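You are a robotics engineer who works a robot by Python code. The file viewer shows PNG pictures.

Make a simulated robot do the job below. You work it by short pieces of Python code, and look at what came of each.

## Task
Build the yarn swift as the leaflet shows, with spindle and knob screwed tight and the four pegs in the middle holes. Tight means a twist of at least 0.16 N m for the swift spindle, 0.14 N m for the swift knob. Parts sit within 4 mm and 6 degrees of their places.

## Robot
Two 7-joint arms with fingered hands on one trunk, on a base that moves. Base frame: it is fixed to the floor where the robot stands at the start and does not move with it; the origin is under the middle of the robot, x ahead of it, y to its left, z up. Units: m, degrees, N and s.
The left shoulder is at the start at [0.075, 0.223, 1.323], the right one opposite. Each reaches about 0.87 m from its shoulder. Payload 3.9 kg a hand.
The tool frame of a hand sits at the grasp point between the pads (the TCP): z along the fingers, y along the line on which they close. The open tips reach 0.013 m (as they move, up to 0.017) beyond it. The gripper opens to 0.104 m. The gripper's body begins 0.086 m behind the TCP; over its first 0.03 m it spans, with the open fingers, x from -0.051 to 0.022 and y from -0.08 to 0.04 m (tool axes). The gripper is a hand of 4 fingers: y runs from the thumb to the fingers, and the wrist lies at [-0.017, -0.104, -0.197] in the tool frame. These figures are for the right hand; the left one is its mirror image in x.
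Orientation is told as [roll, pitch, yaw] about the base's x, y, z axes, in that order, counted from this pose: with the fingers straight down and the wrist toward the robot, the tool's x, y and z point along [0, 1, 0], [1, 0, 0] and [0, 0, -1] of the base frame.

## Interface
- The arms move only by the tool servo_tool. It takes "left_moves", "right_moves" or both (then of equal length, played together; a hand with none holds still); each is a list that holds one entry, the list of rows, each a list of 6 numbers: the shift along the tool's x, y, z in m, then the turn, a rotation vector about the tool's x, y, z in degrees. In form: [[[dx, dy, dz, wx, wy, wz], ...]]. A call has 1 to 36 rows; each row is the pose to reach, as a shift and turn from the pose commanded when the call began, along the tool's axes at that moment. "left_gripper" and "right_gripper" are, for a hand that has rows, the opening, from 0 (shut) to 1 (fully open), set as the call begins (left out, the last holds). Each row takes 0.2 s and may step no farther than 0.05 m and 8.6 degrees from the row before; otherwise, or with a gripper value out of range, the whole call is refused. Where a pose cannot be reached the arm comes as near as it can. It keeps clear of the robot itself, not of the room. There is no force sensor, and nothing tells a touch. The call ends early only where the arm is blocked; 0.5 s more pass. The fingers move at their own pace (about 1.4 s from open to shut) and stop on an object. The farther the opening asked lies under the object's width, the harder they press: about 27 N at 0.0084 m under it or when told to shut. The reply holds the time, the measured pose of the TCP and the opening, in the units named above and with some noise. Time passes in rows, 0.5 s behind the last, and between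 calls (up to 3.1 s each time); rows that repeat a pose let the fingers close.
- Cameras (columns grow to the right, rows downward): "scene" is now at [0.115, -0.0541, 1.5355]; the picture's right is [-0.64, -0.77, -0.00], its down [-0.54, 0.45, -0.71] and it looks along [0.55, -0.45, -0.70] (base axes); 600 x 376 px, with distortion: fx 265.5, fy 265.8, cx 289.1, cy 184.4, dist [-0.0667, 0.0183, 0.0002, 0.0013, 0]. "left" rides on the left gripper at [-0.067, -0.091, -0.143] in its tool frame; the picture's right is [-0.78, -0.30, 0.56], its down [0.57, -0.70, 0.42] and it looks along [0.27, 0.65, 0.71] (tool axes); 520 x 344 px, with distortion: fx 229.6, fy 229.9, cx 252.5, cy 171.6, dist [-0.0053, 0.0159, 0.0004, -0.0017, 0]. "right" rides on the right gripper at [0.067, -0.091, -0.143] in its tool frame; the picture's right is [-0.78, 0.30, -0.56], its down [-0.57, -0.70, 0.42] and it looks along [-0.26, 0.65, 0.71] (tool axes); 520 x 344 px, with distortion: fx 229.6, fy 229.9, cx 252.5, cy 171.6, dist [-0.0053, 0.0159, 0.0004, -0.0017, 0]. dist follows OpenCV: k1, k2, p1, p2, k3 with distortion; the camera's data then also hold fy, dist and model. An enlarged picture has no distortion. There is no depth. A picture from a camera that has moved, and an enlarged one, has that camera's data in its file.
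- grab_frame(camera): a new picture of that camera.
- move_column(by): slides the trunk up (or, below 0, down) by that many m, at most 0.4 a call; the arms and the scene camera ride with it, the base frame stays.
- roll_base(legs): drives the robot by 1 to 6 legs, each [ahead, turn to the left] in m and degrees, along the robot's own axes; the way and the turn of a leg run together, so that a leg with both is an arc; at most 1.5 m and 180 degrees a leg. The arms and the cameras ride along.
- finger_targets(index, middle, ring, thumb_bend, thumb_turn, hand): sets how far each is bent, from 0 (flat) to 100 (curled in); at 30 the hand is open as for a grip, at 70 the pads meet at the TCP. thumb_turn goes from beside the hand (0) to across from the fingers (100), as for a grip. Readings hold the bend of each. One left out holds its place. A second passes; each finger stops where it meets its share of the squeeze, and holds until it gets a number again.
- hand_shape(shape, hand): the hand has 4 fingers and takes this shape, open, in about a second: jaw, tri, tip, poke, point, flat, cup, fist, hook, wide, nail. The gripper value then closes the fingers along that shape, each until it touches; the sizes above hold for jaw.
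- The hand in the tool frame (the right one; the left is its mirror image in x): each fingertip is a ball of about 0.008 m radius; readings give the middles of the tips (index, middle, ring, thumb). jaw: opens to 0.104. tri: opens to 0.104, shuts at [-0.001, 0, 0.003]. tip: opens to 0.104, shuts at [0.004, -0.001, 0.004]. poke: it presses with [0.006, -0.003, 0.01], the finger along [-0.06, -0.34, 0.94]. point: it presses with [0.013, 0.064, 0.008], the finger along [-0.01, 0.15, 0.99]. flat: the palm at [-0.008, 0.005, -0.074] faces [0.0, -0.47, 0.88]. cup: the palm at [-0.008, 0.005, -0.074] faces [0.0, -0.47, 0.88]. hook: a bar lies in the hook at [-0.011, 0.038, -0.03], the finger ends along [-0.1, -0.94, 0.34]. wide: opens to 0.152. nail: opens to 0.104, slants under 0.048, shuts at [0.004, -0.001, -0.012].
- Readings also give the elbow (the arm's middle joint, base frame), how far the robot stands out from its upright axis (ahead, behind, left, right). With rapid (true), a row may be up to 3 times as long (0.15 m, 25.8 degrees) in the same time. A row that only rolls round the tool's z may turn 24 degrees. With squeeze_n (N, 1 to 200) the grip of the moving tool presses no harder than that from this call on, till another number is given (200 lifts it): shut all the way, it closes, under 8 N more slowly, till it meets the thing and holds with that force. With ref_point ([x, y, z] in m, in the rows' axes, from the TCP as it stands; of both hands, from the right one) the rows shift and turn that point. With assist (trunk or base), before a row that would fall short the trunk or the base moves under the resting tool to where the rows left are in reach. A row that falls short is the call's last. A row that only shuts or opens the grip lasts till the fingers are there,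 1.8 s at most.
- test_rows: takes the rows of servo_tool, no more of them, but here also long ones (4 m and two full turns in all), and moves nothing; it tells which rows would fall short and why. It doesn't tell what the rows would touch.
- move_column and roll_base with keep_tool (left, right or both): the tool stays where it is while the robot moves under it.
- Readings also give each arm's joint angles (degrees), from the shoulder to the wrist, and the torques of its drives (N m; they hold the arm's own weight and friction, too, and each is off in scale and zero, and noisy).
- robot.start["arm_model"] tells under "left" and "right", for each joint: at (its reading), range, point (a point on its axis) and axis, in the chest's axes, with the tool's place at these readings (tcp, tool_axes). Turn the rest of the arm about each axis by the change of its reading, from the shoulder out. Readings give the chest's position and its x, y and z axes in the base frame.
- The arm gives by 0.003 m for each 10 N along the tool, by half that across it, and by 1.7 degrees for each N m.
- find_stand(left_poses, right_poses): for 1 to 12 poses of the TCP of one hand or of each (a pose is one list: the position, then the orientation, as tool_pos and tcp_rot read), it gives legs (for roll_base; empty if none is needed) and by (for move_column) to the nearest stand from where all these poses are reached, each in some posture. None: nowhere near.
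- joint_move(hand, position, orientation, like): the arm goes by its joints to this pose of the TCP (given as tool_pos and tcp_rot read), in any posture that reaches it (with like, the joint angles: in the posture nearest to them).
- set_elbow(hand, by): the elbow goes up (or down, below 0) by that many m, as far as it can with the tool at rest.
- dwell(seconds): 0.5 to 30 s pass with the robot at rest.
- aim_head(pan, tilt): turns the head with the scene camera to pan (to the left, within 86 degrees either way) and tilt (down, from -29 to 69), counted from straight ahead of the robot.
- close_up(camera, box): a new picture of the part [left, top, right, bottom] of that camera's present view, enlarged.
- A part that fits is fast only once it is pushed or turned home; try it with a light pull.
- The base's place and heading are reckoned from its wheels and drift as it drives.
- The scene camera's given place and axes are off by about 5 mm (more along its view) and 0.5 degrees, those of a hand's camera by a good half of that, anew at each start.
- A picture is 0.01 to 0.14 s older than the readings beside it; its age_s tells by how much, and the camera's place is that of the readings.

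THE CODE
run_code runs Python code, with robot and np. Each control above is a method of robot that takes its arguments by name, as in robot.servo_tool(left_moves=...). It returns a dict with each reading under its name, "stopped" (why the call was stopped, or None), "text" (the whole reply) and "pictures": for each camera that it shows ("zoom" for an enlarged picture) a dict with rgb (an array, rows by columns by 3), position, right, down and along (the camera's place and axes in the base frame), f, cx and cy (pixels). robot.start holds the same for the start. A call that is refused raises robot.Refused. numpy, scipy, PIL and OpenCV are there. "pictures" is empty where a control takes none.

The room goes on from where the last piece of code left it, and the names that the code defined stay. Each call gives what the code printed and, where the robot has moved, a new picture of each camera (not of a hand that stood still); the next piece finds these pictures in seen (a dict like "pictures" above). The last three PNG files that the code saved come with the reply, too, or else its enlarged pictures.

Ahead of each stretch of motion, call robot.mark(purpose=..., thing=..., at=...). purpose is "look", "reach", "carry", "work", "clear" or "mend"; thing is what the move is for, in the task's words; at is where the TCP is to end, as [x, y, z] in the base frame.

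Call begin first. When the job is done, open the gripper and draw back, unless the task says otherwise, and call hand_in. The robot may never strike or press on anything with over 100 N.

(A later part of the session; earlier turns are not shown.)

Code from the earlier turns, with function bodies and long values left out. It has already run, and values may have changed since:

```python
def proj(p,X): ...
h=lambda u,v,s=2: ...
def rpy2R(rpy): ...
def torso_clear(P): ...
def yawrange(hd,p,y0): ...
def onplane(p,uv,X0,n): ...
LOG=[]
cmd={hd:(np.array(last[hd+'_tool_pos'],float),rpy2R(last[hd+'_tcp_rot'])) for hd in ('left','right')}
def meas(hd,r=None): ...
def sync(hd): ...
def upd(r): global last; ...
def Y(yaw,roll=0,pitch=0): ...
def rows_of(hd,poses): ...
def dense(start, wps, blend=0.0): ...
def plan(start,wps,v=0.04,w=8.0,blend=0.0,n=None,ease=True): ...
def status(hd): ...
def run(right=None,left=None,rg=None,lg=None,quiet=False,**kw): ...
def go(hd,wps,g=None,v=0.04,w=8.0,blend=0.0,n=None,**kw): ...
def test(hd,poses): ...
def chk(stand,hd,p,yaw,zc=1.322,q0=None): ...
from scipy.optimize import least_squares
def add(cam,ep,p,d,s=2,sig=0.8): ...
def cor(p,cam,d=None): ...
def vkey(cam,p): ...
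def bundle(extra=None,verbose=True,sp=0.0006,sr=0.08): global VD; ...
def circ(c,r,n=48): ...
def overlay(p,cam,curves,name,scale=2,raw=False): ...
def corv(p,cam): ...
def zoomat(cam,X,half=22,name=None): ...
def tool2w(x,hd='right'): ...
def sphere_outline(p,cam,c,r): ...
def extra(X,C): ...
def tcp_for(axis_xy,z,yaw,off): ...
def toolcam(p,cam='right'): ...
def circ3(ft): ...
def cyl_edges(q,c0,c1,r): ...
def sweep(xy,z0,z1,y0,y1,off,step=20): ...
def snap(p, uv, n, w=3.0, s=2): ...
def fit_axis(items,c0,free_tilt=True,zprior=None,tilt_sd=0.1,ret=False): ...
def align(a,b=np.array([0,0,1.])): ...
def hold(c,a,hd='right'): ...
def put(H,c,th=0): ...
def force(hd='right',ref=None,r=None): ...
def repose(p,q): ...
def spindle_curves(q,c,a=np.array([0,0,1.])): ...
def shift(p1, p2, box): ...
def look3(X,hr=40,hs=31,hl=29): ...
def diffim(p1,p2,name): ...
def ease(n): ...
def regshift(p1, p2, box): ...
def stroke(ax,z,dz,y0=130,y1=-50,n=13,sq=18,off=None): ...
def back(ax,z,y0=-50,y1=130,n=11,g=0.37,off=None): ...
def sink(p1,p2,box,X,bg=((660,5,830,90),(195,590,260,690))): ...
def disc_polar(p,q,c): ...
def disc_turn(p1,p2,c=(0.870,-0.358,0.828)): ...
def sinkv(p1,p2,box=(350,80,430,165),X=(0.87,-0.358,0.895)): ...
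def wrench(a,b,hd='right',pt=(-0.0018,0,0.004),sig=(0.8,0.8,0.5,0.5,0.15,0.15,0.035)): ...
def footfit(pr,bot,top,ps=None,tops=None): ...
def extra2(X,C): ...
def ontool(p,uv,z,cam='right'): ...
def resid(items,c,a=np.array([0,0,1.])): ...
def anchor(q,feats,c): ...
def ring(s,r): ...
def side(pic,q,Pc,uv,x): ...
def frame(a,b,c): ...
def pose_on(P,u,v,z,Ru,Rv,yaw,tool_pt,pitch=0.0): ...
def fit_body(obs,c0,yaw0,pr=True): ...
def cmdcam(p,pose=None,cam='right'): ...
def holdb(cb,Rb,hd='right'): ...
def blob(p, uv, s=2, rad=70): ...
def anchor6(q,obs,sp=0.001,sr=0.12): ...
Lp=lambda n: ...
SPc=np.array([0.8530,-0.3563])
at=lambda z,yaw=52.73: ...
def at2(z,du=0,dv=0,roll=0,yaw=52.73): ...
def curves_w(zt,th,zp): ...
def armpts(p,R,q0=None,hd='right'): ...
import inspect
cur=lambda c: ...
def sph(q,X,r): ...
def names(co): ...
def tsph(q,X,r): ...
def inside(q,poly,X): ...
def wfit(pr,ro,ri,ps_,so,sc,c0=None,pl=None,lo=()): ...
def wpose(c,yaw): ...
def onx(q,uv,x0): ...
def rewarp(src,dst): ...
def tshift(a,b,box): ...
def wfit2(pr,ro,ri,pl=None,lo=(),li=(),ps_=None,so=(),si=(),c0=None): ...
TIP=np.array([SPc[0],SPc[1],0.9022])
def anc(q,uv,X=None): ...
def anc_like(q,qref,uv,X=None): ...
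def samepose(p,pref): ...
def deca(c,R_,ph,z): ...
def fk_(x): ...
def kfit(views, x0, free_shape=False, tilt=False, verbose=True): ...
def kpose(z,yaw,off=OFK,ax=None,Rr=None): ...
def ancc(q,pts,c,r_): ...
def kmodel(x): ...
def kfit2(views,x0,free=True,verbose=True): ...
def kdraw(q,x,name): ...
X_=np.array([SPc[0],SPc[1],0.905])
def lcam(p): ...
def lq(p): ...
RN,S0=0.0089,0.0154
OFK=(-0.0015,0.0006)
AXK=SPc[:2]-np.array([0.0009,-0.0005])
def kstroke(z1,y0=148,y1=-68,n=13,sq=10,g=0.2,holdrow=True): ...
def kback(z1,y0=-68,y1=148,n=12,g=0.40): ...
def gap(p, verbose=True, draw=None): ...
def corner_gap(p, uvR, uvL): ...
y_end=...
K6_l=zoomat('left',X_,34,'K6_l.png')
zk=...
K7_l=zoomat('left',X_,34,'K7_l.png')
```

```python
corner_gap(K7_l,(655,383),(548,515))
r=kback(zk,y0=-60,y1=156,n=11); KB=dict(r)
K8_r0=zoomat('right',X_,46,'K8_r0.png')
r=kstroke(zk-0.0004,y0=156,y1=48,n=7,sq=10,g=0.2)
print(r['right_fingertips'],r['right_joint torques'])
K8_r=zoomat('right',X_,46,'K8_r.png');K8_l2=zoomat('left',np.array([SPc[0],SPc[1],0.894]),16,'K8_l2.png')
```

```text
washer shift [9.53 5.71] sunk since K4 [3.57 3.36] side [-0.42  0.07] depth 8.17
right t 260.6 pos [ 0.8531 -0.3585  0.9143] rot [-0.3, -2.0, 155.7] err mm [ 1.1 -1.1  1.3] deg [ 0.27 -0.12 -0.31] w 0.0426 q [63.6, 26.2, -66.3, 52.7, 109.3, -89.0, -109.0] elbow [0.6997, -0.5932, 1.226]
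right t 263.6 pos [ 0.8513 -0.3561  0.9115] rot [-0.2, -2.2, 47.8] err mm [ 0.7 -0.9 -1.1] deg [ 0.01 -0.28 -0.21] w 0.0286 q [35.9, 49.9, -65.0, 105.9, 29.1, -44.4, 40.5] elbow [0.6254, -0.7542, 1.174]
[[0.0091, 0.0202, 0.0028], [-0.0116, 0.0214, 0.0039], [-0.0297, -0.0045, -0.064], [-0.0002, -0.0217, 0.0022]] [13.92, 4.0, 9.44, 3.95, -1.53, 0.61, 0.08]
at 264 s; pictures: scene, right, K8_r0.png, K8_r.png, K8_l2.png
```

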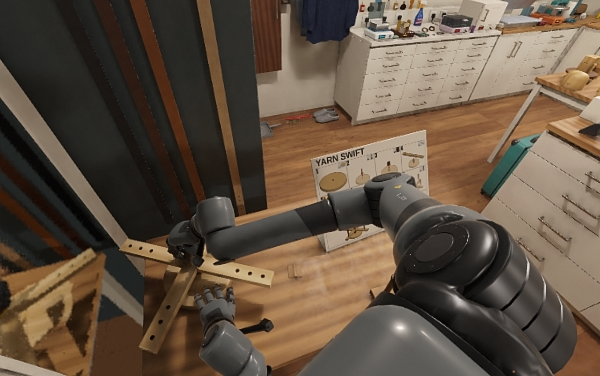

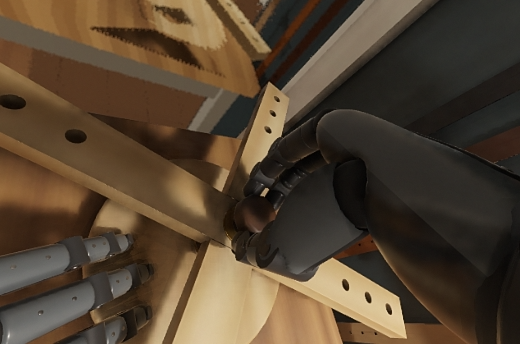

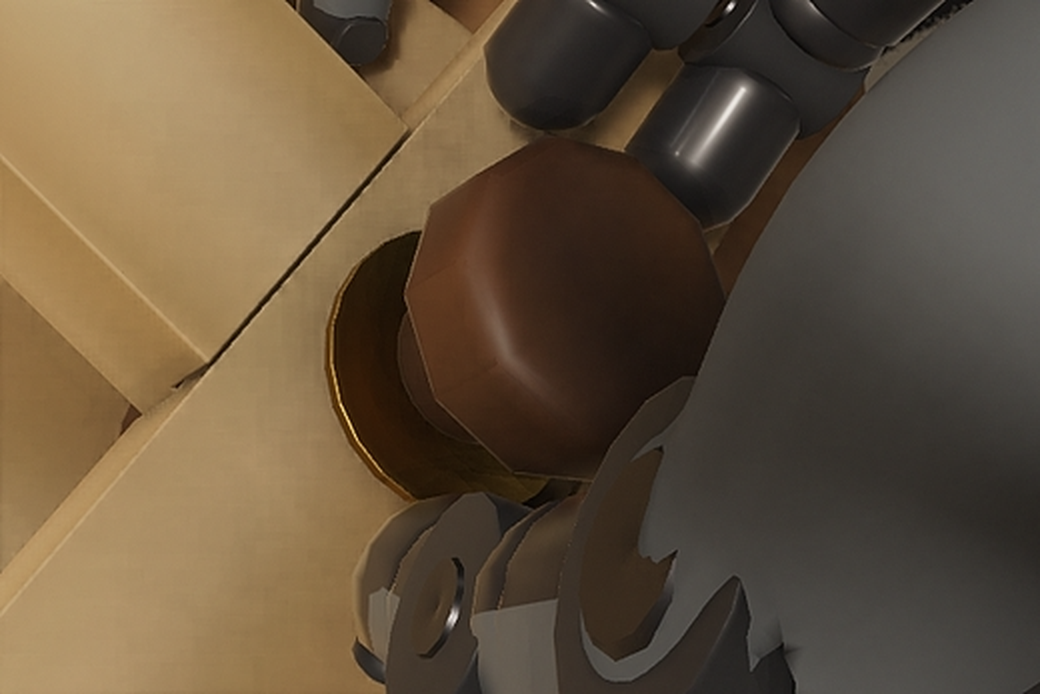

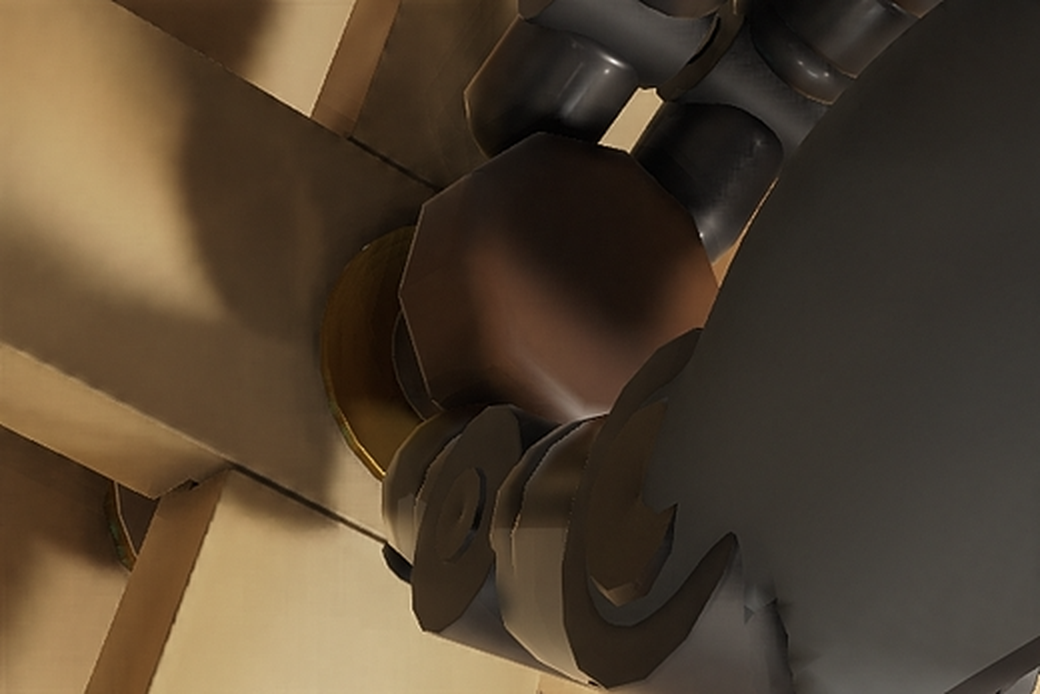

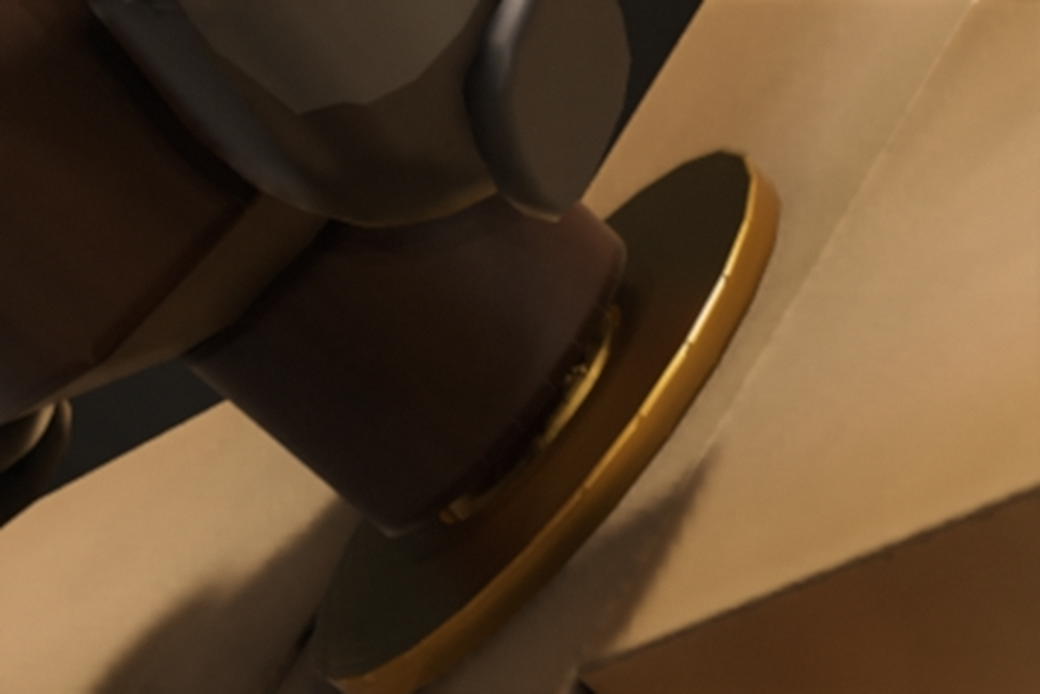

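```python
r=kstroke(zk-0.0006,y0=48,y1=-6,n=4,sq=10,g=0.2,holdrow=False)
print(r['right_fingertips'],r['right_joint torques'])
K9_r=zoomat('right',X_,46,'K9_r.png');K9_l2=zoomat('left',np.array([SPc[0],SPc[1],0.894]),16,'K9_l2.png')
```

```text
right t 264.9 pos [ 0.8516 -0.3555  0.9139] rot [0.3, -2.3, -6.3] err mm [-0.1 -1.3  1.5] deg [ 0.27 -0.33 -0.29] w 0.0283 q [28.4, 28.7, -57.9, 98.9, -0.1, -84.0, 85.5] elbow [0.5957, -0.679, 1.0986]
[[0.0087, 0.0201, 0.003], [-0.011, 0.0206, 0.0027], [-0.0297, -0.0045, -0.064], [-0.0023, -0.0219, 0.0018]] [13.49, 0.99, 6.59, 4.76, -1.7, -0.08, 0.21]
at 265 s; pictures: scene, right, K9_r.png, K9_l2.png
```

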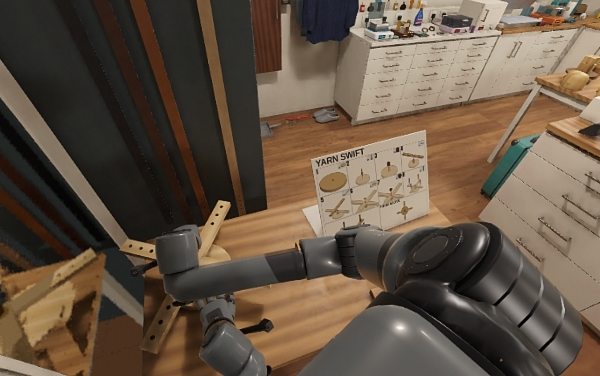

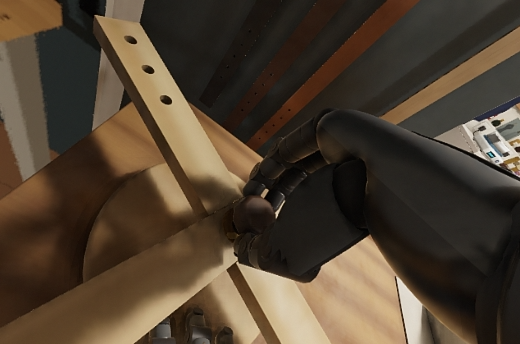

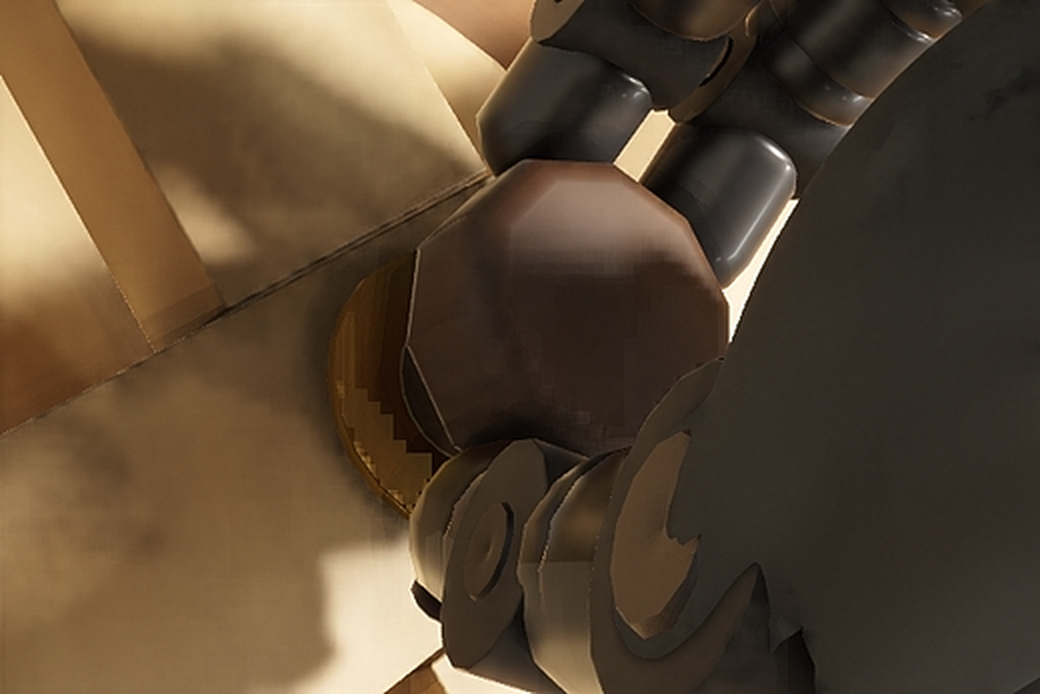

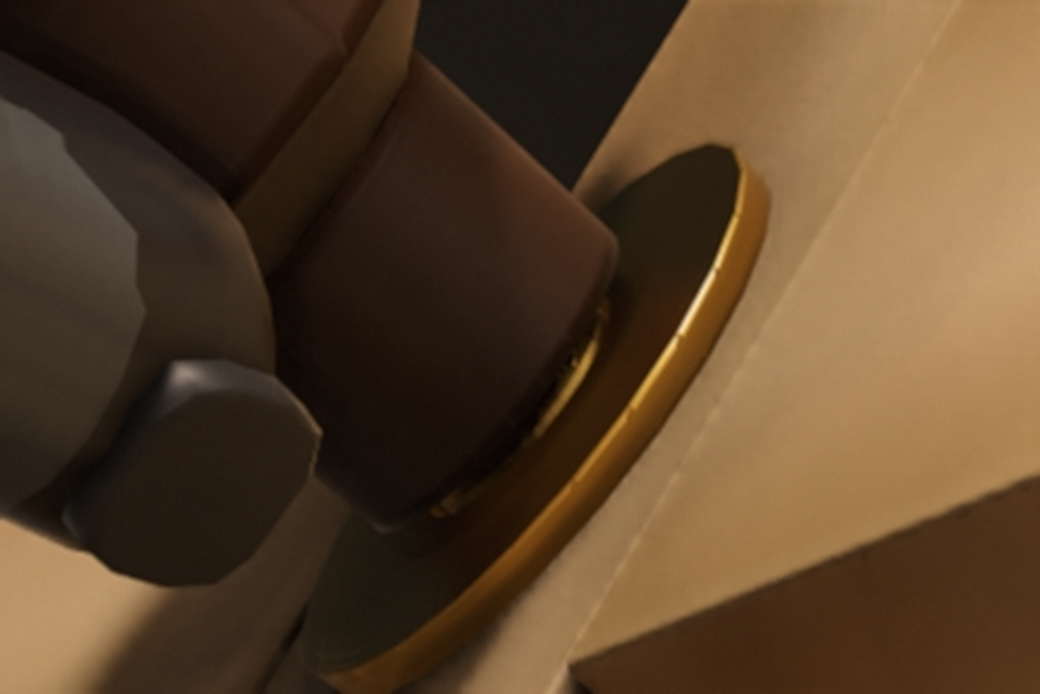

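```python
def kphase(p,L,b,t=(),depth=8.6):
    q=cmdcam(p,(np.array(L['right_tool_pos']),rpy2R(L['right_tcp_rot'])))
    def f(x):
        xx=np.array([TIP[0]+x[0],TIP[1]+x[1],TIP[2]-depth/1000,0,0,x[2],RN,S0]); a,(Vt,Vb),Nb=kmodel(xx); out=[]
        for V_,pts in ((Vt,t),(Vb,b)):
            U=proj(q,V_)
            for uv in pts: e=U-np.array(h(*uv)); out+=list(e[np.argmin(np.linalg.norm(e,axis=1))])
        return np.array(out)
    s=min((least_squares(f,[0,0,ph],x_scale=[1e-3,1e-3,1],loss='soft_l1') for ph in (0,9,18,27)),key=lambda s:s.cost)
    print('t',L['time_s'],'yaw',L['right_tcp_rot'][2],'phase world',round(s.x[2]%36,1),'phase in hand',round((s.x[2]-L['right_tcp_rot'][2])%36,1),'shift',np.round(s.x[:2]*1000,1),'res',np.round(f(s.x),1))
    return s.x[2]%36
Ls=[L for L in LOG if 'right_tool_pos' in L]
kphase(K8_r0,Ls[-3],[(430,207),(405,297),(433,395),(515,472)],[(545,136),(627,152),(697,220)])
kphase(K8_r,Ls[-2],[(423,205),(399,297),(430,398)],[(540,133),(628,153),(692,215)])
kphase(K9_r,Ls[-1],[(417,252),(406,345),(455,447)],[(523,160),(610,165),(688,220),(727,305)])
```

```text
t 260.6 yaw 155.7 phase world 17.8 phase in hand 6.1 shift [-1.2  0. ] res [-0.1 -0.9 -0.4  0.6 -1.2  0.4  0.4 -0.2  0.3 -0.8  2.   2.  -0.6 -0.3]
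t 263.6 yaw 47.8 phase world 17.9 phase in hand 6.1 shift [-2.3 -1. ] res [ 0.4 -1.3 -1.9 -1.7  1.2  1.9  0.4 -0.  -0.6 -0.3  0.1  2.6]
t 264.9 yaw -6.3 phase world 9.2 phase in hand 15.5 shift [-2.  0.] res [ 0.9 -0.3 -1.6 -1.2 -2.7 -0.2  0.8  2.6  0.7 -1.8  0.6  0.9 -0.6  0.6]
at 265 s; pictures: none, as the robot has not moved
```

```python
z_=cmd['right'][0][2]
r=run(right=[kpose(z_,y_,OFK,AXK) for y_ in (-7,-11,-16,-20)],rg=0.1,squeeze_n=20); KT1=dict(r)
print(r['right_fingertips'],r['right_joint torques'],r['left_tool_pos'])
KA_r=zoomat('right',X_,46,'KA_r.png');KA_l2=zoomat('left',np.array([SPc[0],SPc[1],0.894]),16,'KA_l2.png')
```

```text
right t 266.2 pos [ 0.8517 -0.3551  0.9142] rot [0.2, -2.5, -19.8] err mm [-0.3 -0.9  1.8] deg [ 0.02 -0.54  0.21] w 0.0245 q [29.6, 23.0, -57.2, 94.0, -2.3, -93.1, 94.7] elbow [0.5959, -0.6492, 1.0907]
[[0.0074, 0.0187, 0.0043], [-0.0106, 0.0185, 0.0027], [-0.0297, -0.0045, -0.064], [-0.0035, -0.0223, 0.0017]] [12.54, 0.31, 5.59, 4.6, -1.16, -0.08, 0.22] [0.6839, -0.39, 0.8086]
at 266 s; pictures: scene, right, KA_r.png, KA_l2.png
```

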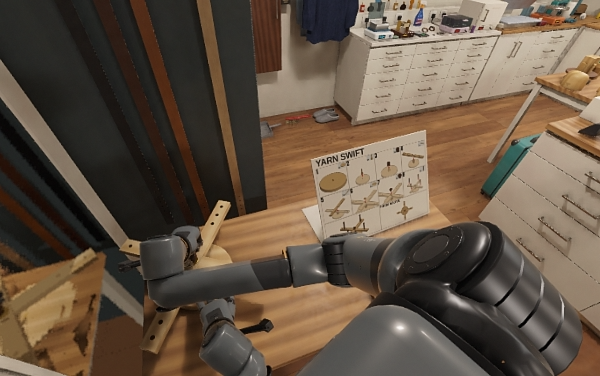

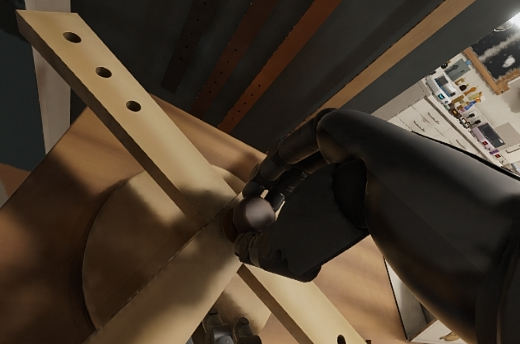

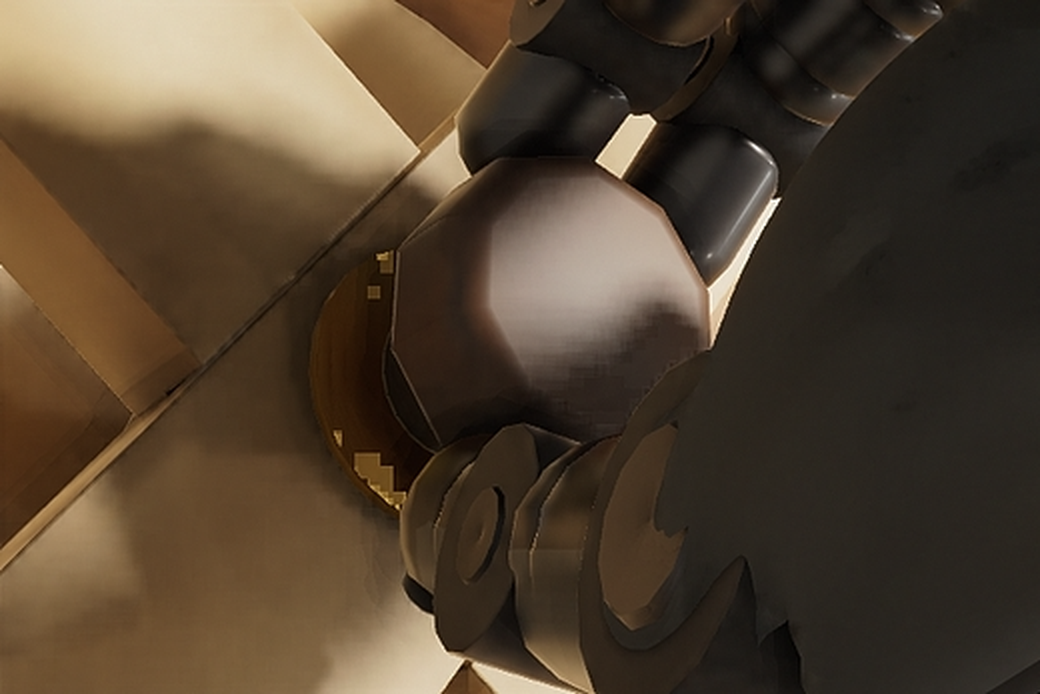

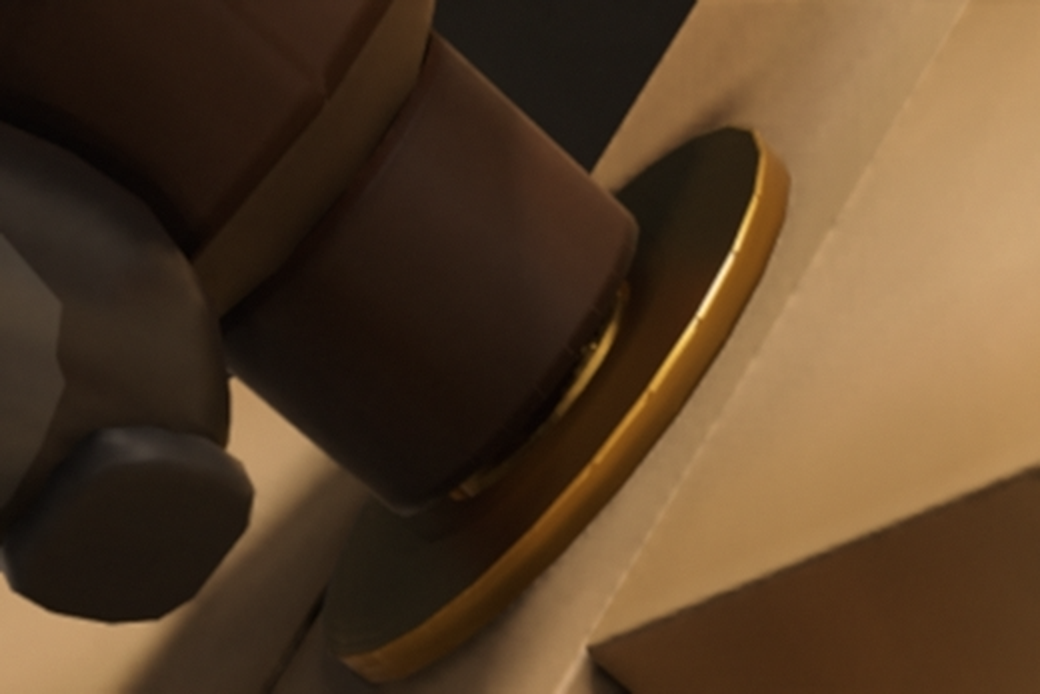

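```python
kphase(KA_r,KT1,[(398,250),(392,348),(440,447)],[(503,157),(590,158),(665,210),(708,290)])
r=run(right=[kpose(z_-0.0002,y_,OFK,AXK) for y_ in (-25,-32,-39,-45)]); KT2=dict(r)
print(r['right_fingertips'],r['right_joint torques'],r['left_tool_pos'])
KB_r=zoomat('right',X_,46,'KB_r.png');KB_l2=zoomat('left',np.array([SPc[0],SPc[1],0.894]),16,'KB_l2.png')
```

```text
t 266.2 yaw -19.8 phase world 33.8 phase in hand 17.6 shift [-2.   0.4] res [ 0.2 -0.3 -2.7 -0.8 -1.9  0.2  0.6  4.8  0.7 -0.8 -0.1 -0.   0.7  0.4]
right t 267.5 pos [ 0.8545 -0.3521  0.9153] rot [0.1, -2.2, -44.7] err mm [1.8 2.2 3.1] deg [-0.07 -0.21  0.3 ] w 0.0237 q [32.4, 11.1, -52.0, 81.2, -4.5, -106.8, 109.7] elbow [0.5877, -0.5875, 1.0878]
[[0.0081, 0.0181, 0.0032], [-0.0107, 0.0218, 0.0041], [-0.0297, -0.0045, -0.064], [0.0015, -0.0198, 0.0028]] [11.52, -0.75, 4.16, 4.11, -0.86, -1.34, 0.1] [0.6841, -0.3898, 0.8089]
at 267 s; pictures: scene, right, KB_r.png, KB_l2.png
```

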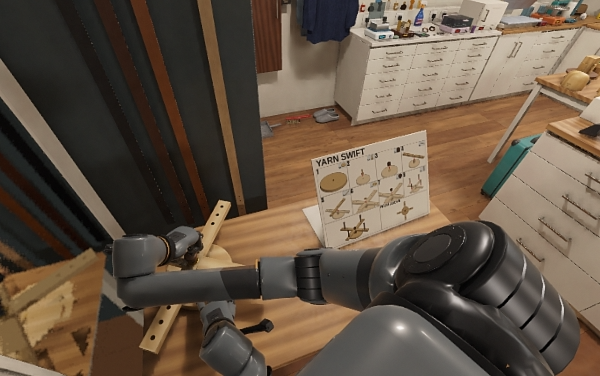

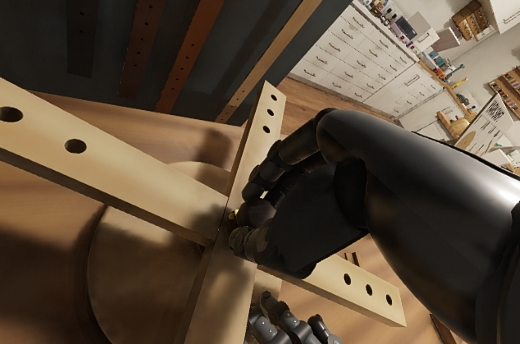

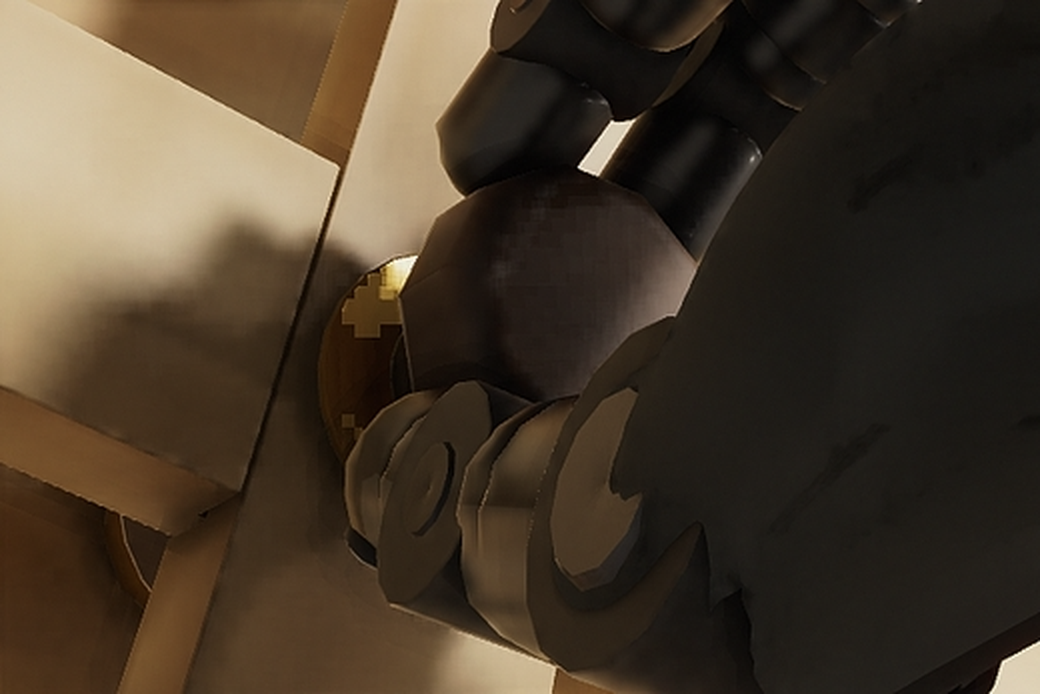

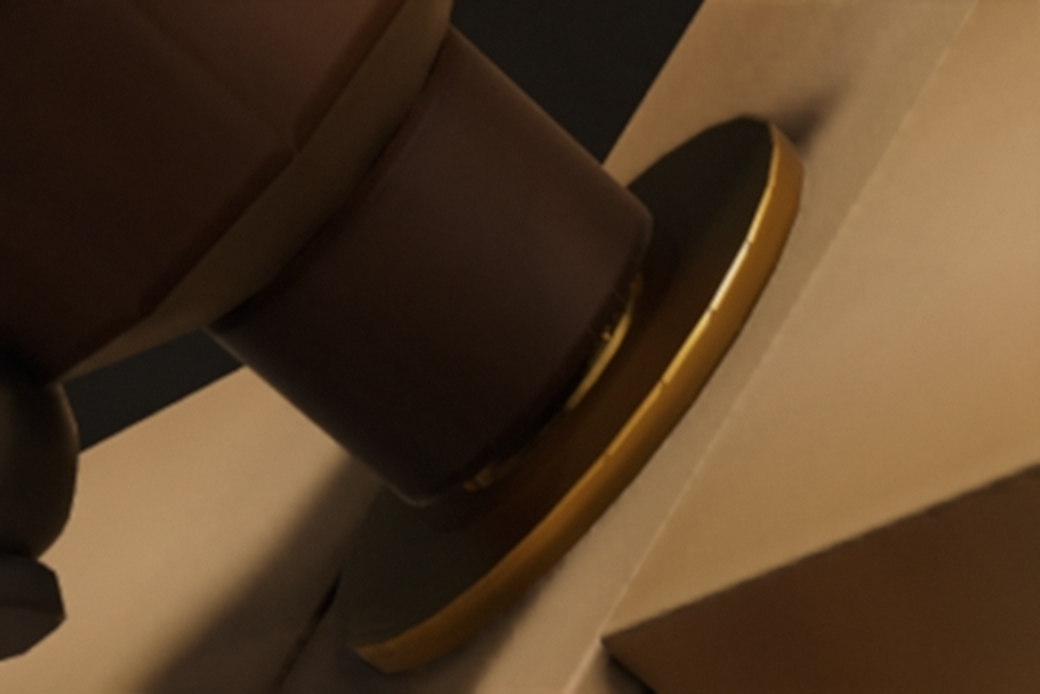

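```python
kphase(KB_r,KT2,[(436,217),(400,293),(413,390)],[(570,166),(640,196),(695,262)])
# gravity model of the joint torques from free readings
import itertools
print([ (L['time_s'],L['right_tcp_rot'][2],L['right_joint angles'],L['right_joint torques']) for L in Ls[-4:]])
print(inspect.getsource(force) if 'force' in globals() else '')
```

```text
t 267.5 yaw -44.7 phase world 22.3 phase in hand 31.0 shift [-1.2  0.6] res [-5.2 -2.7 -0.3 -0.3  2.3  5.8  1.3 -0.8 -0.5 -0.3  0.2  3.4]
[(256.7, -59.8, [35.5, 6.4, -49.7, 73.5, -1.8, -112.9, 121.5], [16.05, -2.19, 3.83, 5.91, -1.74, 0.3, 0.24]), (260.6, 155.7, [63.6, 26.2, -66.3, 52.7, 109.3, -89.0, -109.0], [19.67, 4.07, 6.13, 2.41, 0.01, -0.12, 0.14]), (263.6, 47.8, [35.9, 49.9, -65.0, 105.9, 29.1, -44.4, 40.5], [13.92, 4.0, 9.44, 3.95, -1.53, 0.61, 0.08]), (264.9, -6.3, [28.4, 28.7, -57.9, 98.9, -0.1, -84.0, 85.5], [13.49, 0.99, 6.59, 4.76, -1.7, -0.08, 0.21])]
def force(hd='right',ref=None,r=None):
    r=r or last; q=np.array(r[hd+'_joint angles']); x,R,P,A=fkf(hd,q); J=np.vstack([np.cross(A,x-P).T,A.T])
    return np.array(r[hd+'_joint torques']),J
at 267 s; pictures: none, as the robot has not moved
```

```python
r=run(right=[cmd['right']],rg=0.40); KF2=dict(r)
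wrench(KT2,KF2)
KC_r=zoomat('right',X_,46,'KC_r.png');KC_l2=zoomat('left',np.array([SPc[0],SPc[1],0.894]),16,'KC_l2.png')
```

```text
right t 269.0 pos [ 0.8536 -0.3537  0.9131] rot [-0.1, -2.3, -45.1] err mm [0.9 0.6 0.9] deg [-0.28 -0.14 -0.1 ] w 0.0417 q [32.3, 11.0, -52.1, 80.9, -4.5, -106.9, 110.0] elbow [0.5877, -0.5875, 1.0878]
dtau [-2.84  1.89 -0.12 -2.33  0.51 -1.21  0.01] 
F tool [-4.7  1.7  3.1] +- [0.8 0.9 1. ] T [-0.005 -0.01   0.249] +- [0.095 0.099 0.074] res [ 0.37 -0.31 -0.05 -0.26  0.   -0.01 -0.  ]
at 269 s; pictures: scene, right, KC_r.png, KC_l2.png
```

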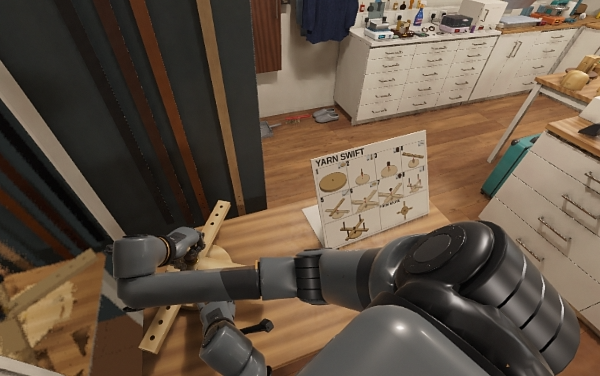

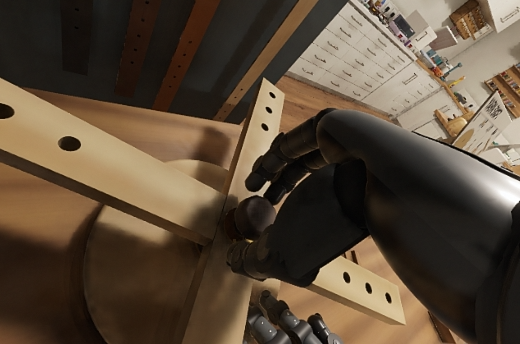

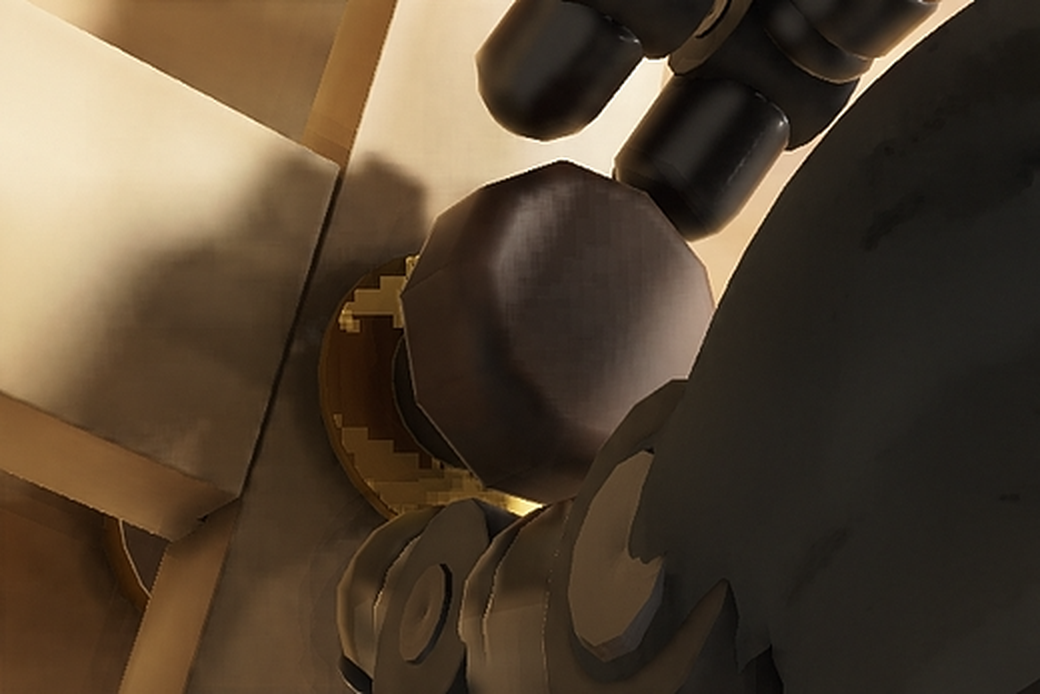

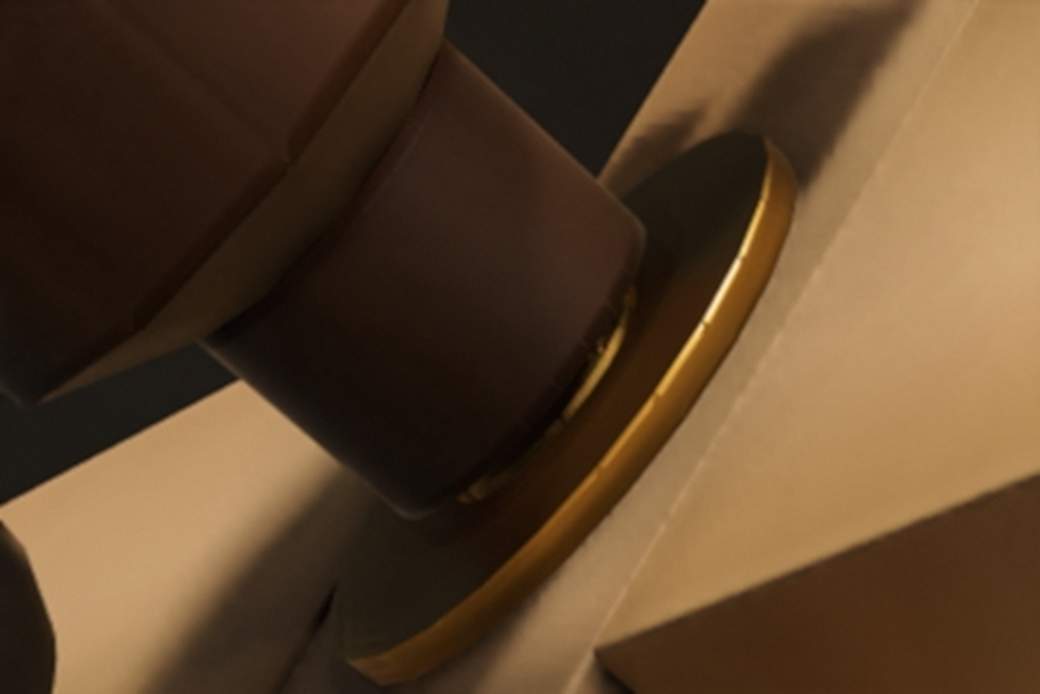

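```python
ph=kphase(KC_r,KF2,[(437,217),(400,295),(415,400),(487,487)],[(563,160),(645,190),(703,265)])
y0_=ph-12+36
r=run(right=[kpose(0.9132,-45+(y0_+45)*s,OFK,AXK) for s in ease(6)],rapid=True); KF3=dict(r)
KD_r0=zoomat('right',X_,46,'KD_r0.png')
r=run(right=[cmd['right']]+[kpose(0.9130,y0_-d_,OFK,AXK) for d_ in (3,7,11,14)],rg=0.0,squeeze_n=22); KT3=dict(r)
print(r['right_fingertips'],r['right_joint torques'],r['left_tool_pos'])
KD_r=zoomat('right',X_,46,'KD_r.png');KD_l2=zoomat('left',np.array([SPc[0],SPc[1],0.894]),16,'KD_l2.png')
wrench(KT3,KF3)
```

```text
t 269.0 yaw -45.1 phase world 23.6 phase in hand 32.7 shift [-0.9  1.5] res [-1.2 -1.5 -1.5  0.1  0.7  1.5  0.8 -0.9  0.1  0.1  1.1  0.5 -0.4 -0. ]
right t 270.7 pos [ 0.8515 -0.3563  0.9129] rot [-0.6, -2.1, 47.6] err mm [ 0.9 -1.1 -0.3] deg [-0.33 -0.51 -0.06] w 0.0414 q [35.0, 49.1, -63.8, 105.8, 28.5, -45.5, 39.8] elbow [0.6246, -0.7497, 1.166]
right t 272.6 pos [ 0.8506 -0.3544  0.914 ] rot [0.1, -2.1, 33.8] err mm [-0.2  0.5  1. ] deg [ 0.14 -0.03  0.16] w 0.0221 q [30.8, 44.3, -60.6, 105.7, 17.5, -54.8, 53.7] elbow [0.6101, -0.7403, 1.1443]
[[0.0079, 0.018, 0.0039], [-0.0114, 0.0186, 0.0046], [-0.0303, -0.0072, -0.0609], [-0.0034, -0.0219, 0.0036]] [13.75, 4.56, 8.58, 3.8, -1.45, 0.02, 0.11] [0.6839, -0.3903, 0.8108]
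dtau [ 0.51  0.16  0.14 -0.5  -0.56 -0.73 -0.02] 
F tool [-2.4 -1.8 -2.3] +- [0.6 1.6 1.5] T [-0.018 -0.086  0.151] +- [0.098 0.096 0.072] res [ 0.29 -1.47 -0.71  0.02 -0.23 -0.13  0.  ]
at 273 s; pictures: scene, right, KD_r0.png, KD_r.png, KD_l2.png
```

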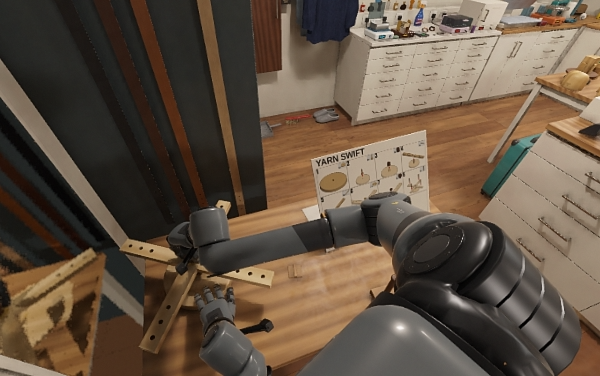

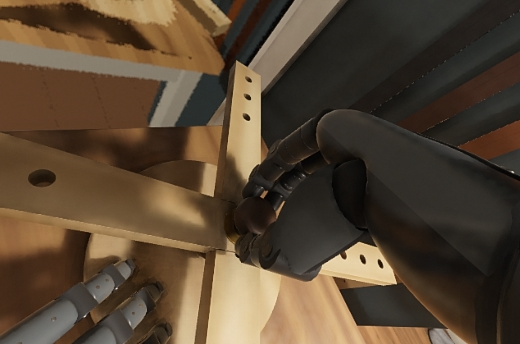

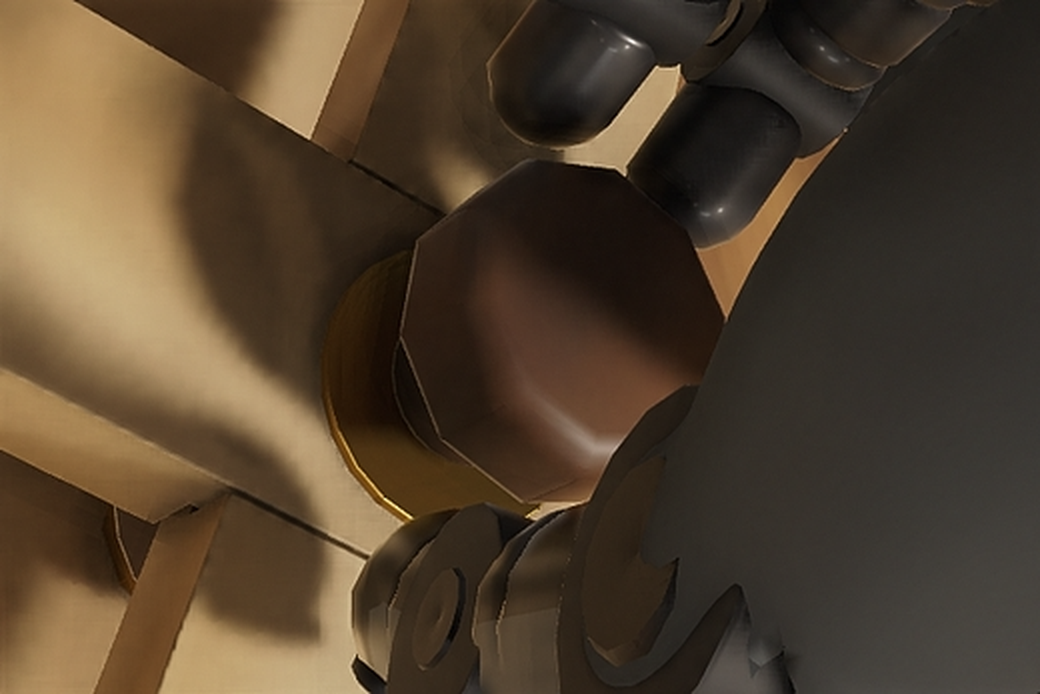

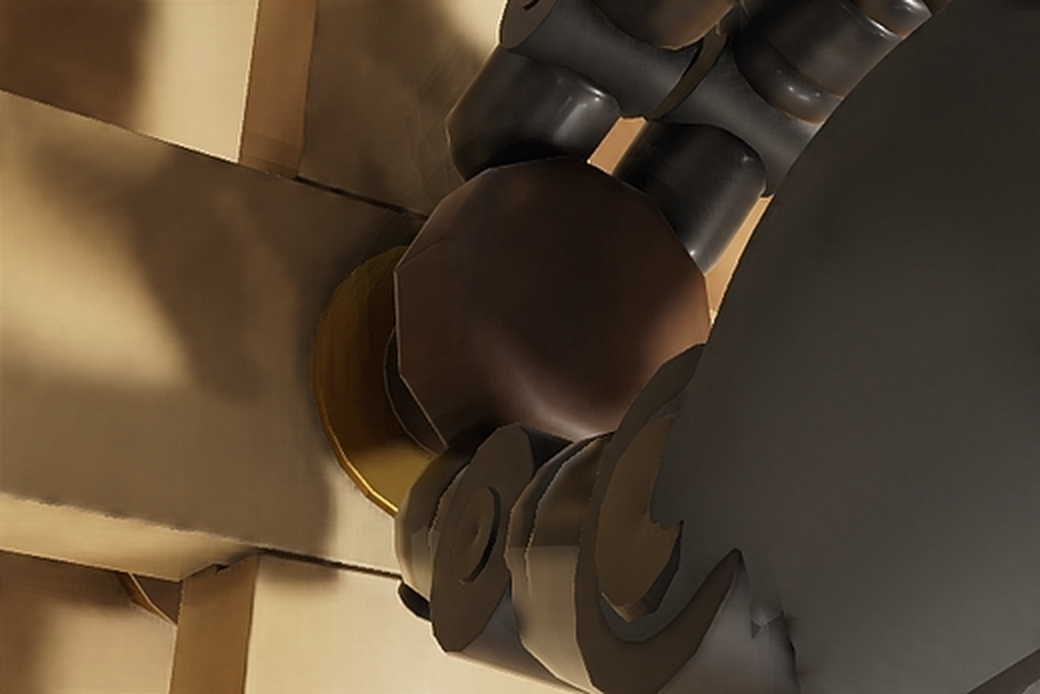

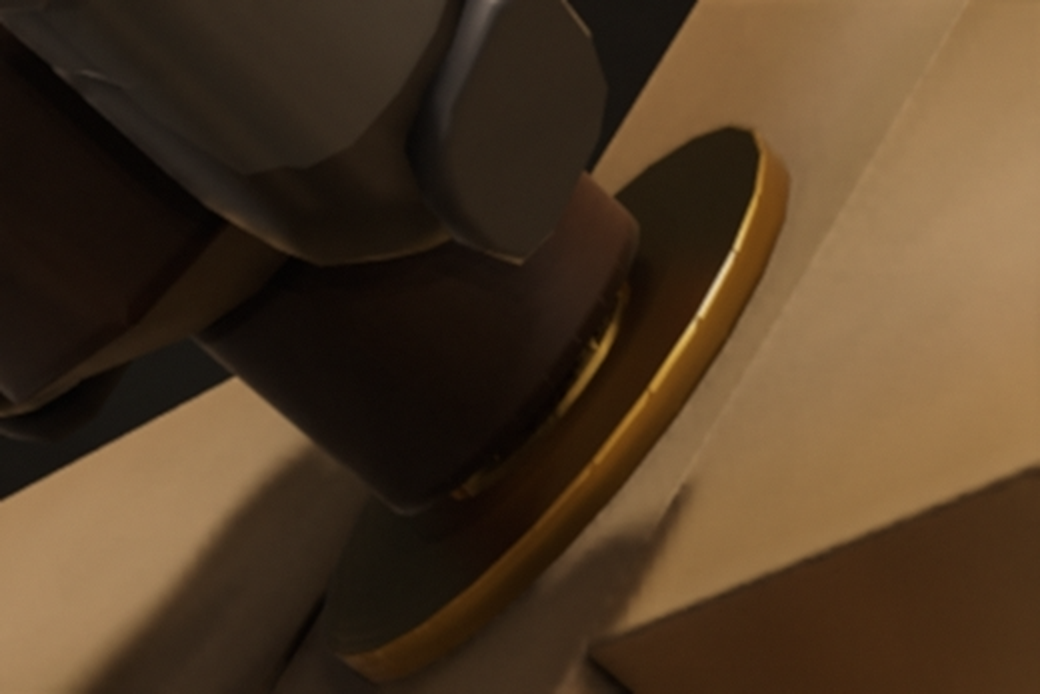

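```python
kphase(KD_r0,KF3,[(416,243),(400,340),(440,440),(523,503)],[(527,160),(617,170),(687,228),(723,320)])
kphase(KD_r,KT3,[(395,272),(400,370),(447,447)][:2],[(490,170),(573,156),(655,200),(705,277)])
# gravity/friction model for the wrist joints from all free readings of the right arm
FREE=[L for L in LOG if 'right_joint torques' in L]
print(len(FREE))
for L in FREE:
    if L['time_s']>255: print(L['time_s'],L['right_tcp_rot'],L['right_grip_width'],L['right_joint torques'])
```

```text
t 270.7 yaw 47.6 phase world 23.9 phase in hand 12.3 shift [-1.5 -0.3] res [ 0.2 -0.9 -3.7 -1.2 -2.1  0.7  0.7  1.2  0.3 -0.8 -0.  -1.2  0.6  0.7  0.4  1.3]
t 272.6 yaw 33.8 phase world 22.7 phase in hand 24.9 shift [-1.7 -0.4] res [ 1.1 -1.  -1.2 -0.3 -2.5 -0.2  0.1  3.4  0.7 -0.9  0.2  2. ]
119
256.7 [0.6, -2.2, -59.8] 0.0281 [16.05, -2.19, 3.83, 5.91, -1.74, 0.3, 0.24]
260.6 [-0.3, -2.0, 155.7] 0.0426 [19.67, 4.07, 6.13, 2.41, 0.01, -0.12, 0.14]
263.6 [-0.2, -2.2, 47.8] 0.0286 [13.92, 4.0, 9.44, 3.95, -1.53, 0.61, 0.08]
264.9 [0.3, -2.3, -6.3] 0.0283 [13.49, 0.99, 6.59, 4.76, -1.7, -0.08, 0.21]
266.2 [0.2, -2.5, -19.8] 0.0245 [12.54, 0.31, 5.59, 4.6, -1.16, -0.08, 0.22]
267.5 [0.1, -2.2, -44.7] 0.0237 [11.52, -0.75, 4.16, 4.11, -0.86, -1.34, 0.1]
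269.0 [-0.1, -2.3, -45.1] 0.0417 [14.36, -2.64, 4.28, 6.44, -1.37, -0.13, 0.09]
270.7 [-0.6, -2.1, 47.6] 0.0414 [13.24, 4.4, 8.44, 4.3, -0.89, 0.75, 0.13]
272.6 [0.1, -2.1, 33.8] 0.0221 [13.75, 4.56, 8.58, 3.8, -1.45, 0.02, 0.11]
at 273 s; pictures: none, as the robot has not moved
```

```python
r=run(right=[kpose(0.9130,y0_-d_,OFK,AXK) for d_ in (17,20,22)],squeeze_n=27); KT4=dict(r)
print(r['right_fingertips'],r['right_joint torques'],r['left_tool_pos'])
KE_r=zoomat('right',X_,46,'KE_r.png');KE_l2=zoomat('left',np.array([SPc[0],SPc[1],0.894]),16,'KE_l2.png')
robot.mark(purpose='clear',thing='swift knob',at=[float(x) for x in cmd['right'][0]+[0,0,0.03]])
r=run(right=[cmd['right']],rg=0.42); KF4=dict(r)
wrench(KT4,KF4)
KF_r=zoomat('right',X_,46,'KF_r.png')
```

```text
right t 273.7 pos [ 0.8526 -0.3555  0.9136] rot [0.0, -2.3, 25.8] err mm [ 1.7 -0.8  0.6] deg [ 0.13 -0.27  0.16] w 0.0212 q [29.9, 41.8, -60.2, 105.2, 12.2, -60.4, 61.6] elbow [0.6095, -0.7332, 1.1324]
[[0.008, 0.0188, 0.004], [-0.011, 0.0182, 0.0044], [-0.0298, -0.0045, -0.0645], [-0.0034, -0.0219, 0.0036]] [12.86, 1.33, 6.52, 5.16, -0.86, 0.57, 0.35] [0.6831, -0.39, 0.809]
right t 275.4 pos [ 0.8515 -0.3551  0.9134] rot [0.0, -2.3, 25.3] err mm [ 0.6 -0.4  0.4] deg [ 0.13 -0.27 -0.34] w 0.0443 q [29.8, 41.6, -60.2, 105.2, 11.9, -60.7, 61.9] elbow [0.6085, -0.733, 1.1345]
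dtau [ 0.02 -1.41 -0.72 -0.38  0.35  0.11  0.25] 
F tool [1.8 1.3 2.6] +- [0.7 1.5 1.5] T [ 0.012 -0.017  0.252] +- [0.097 0.097 0.072] res [ 0.61 -0.58 -0.06 -0.12  0.02 -0.06 -0.  ]
at 275 s; pictures: scene, right, KE_r.png, KE_l2.png, KF_r.png
```

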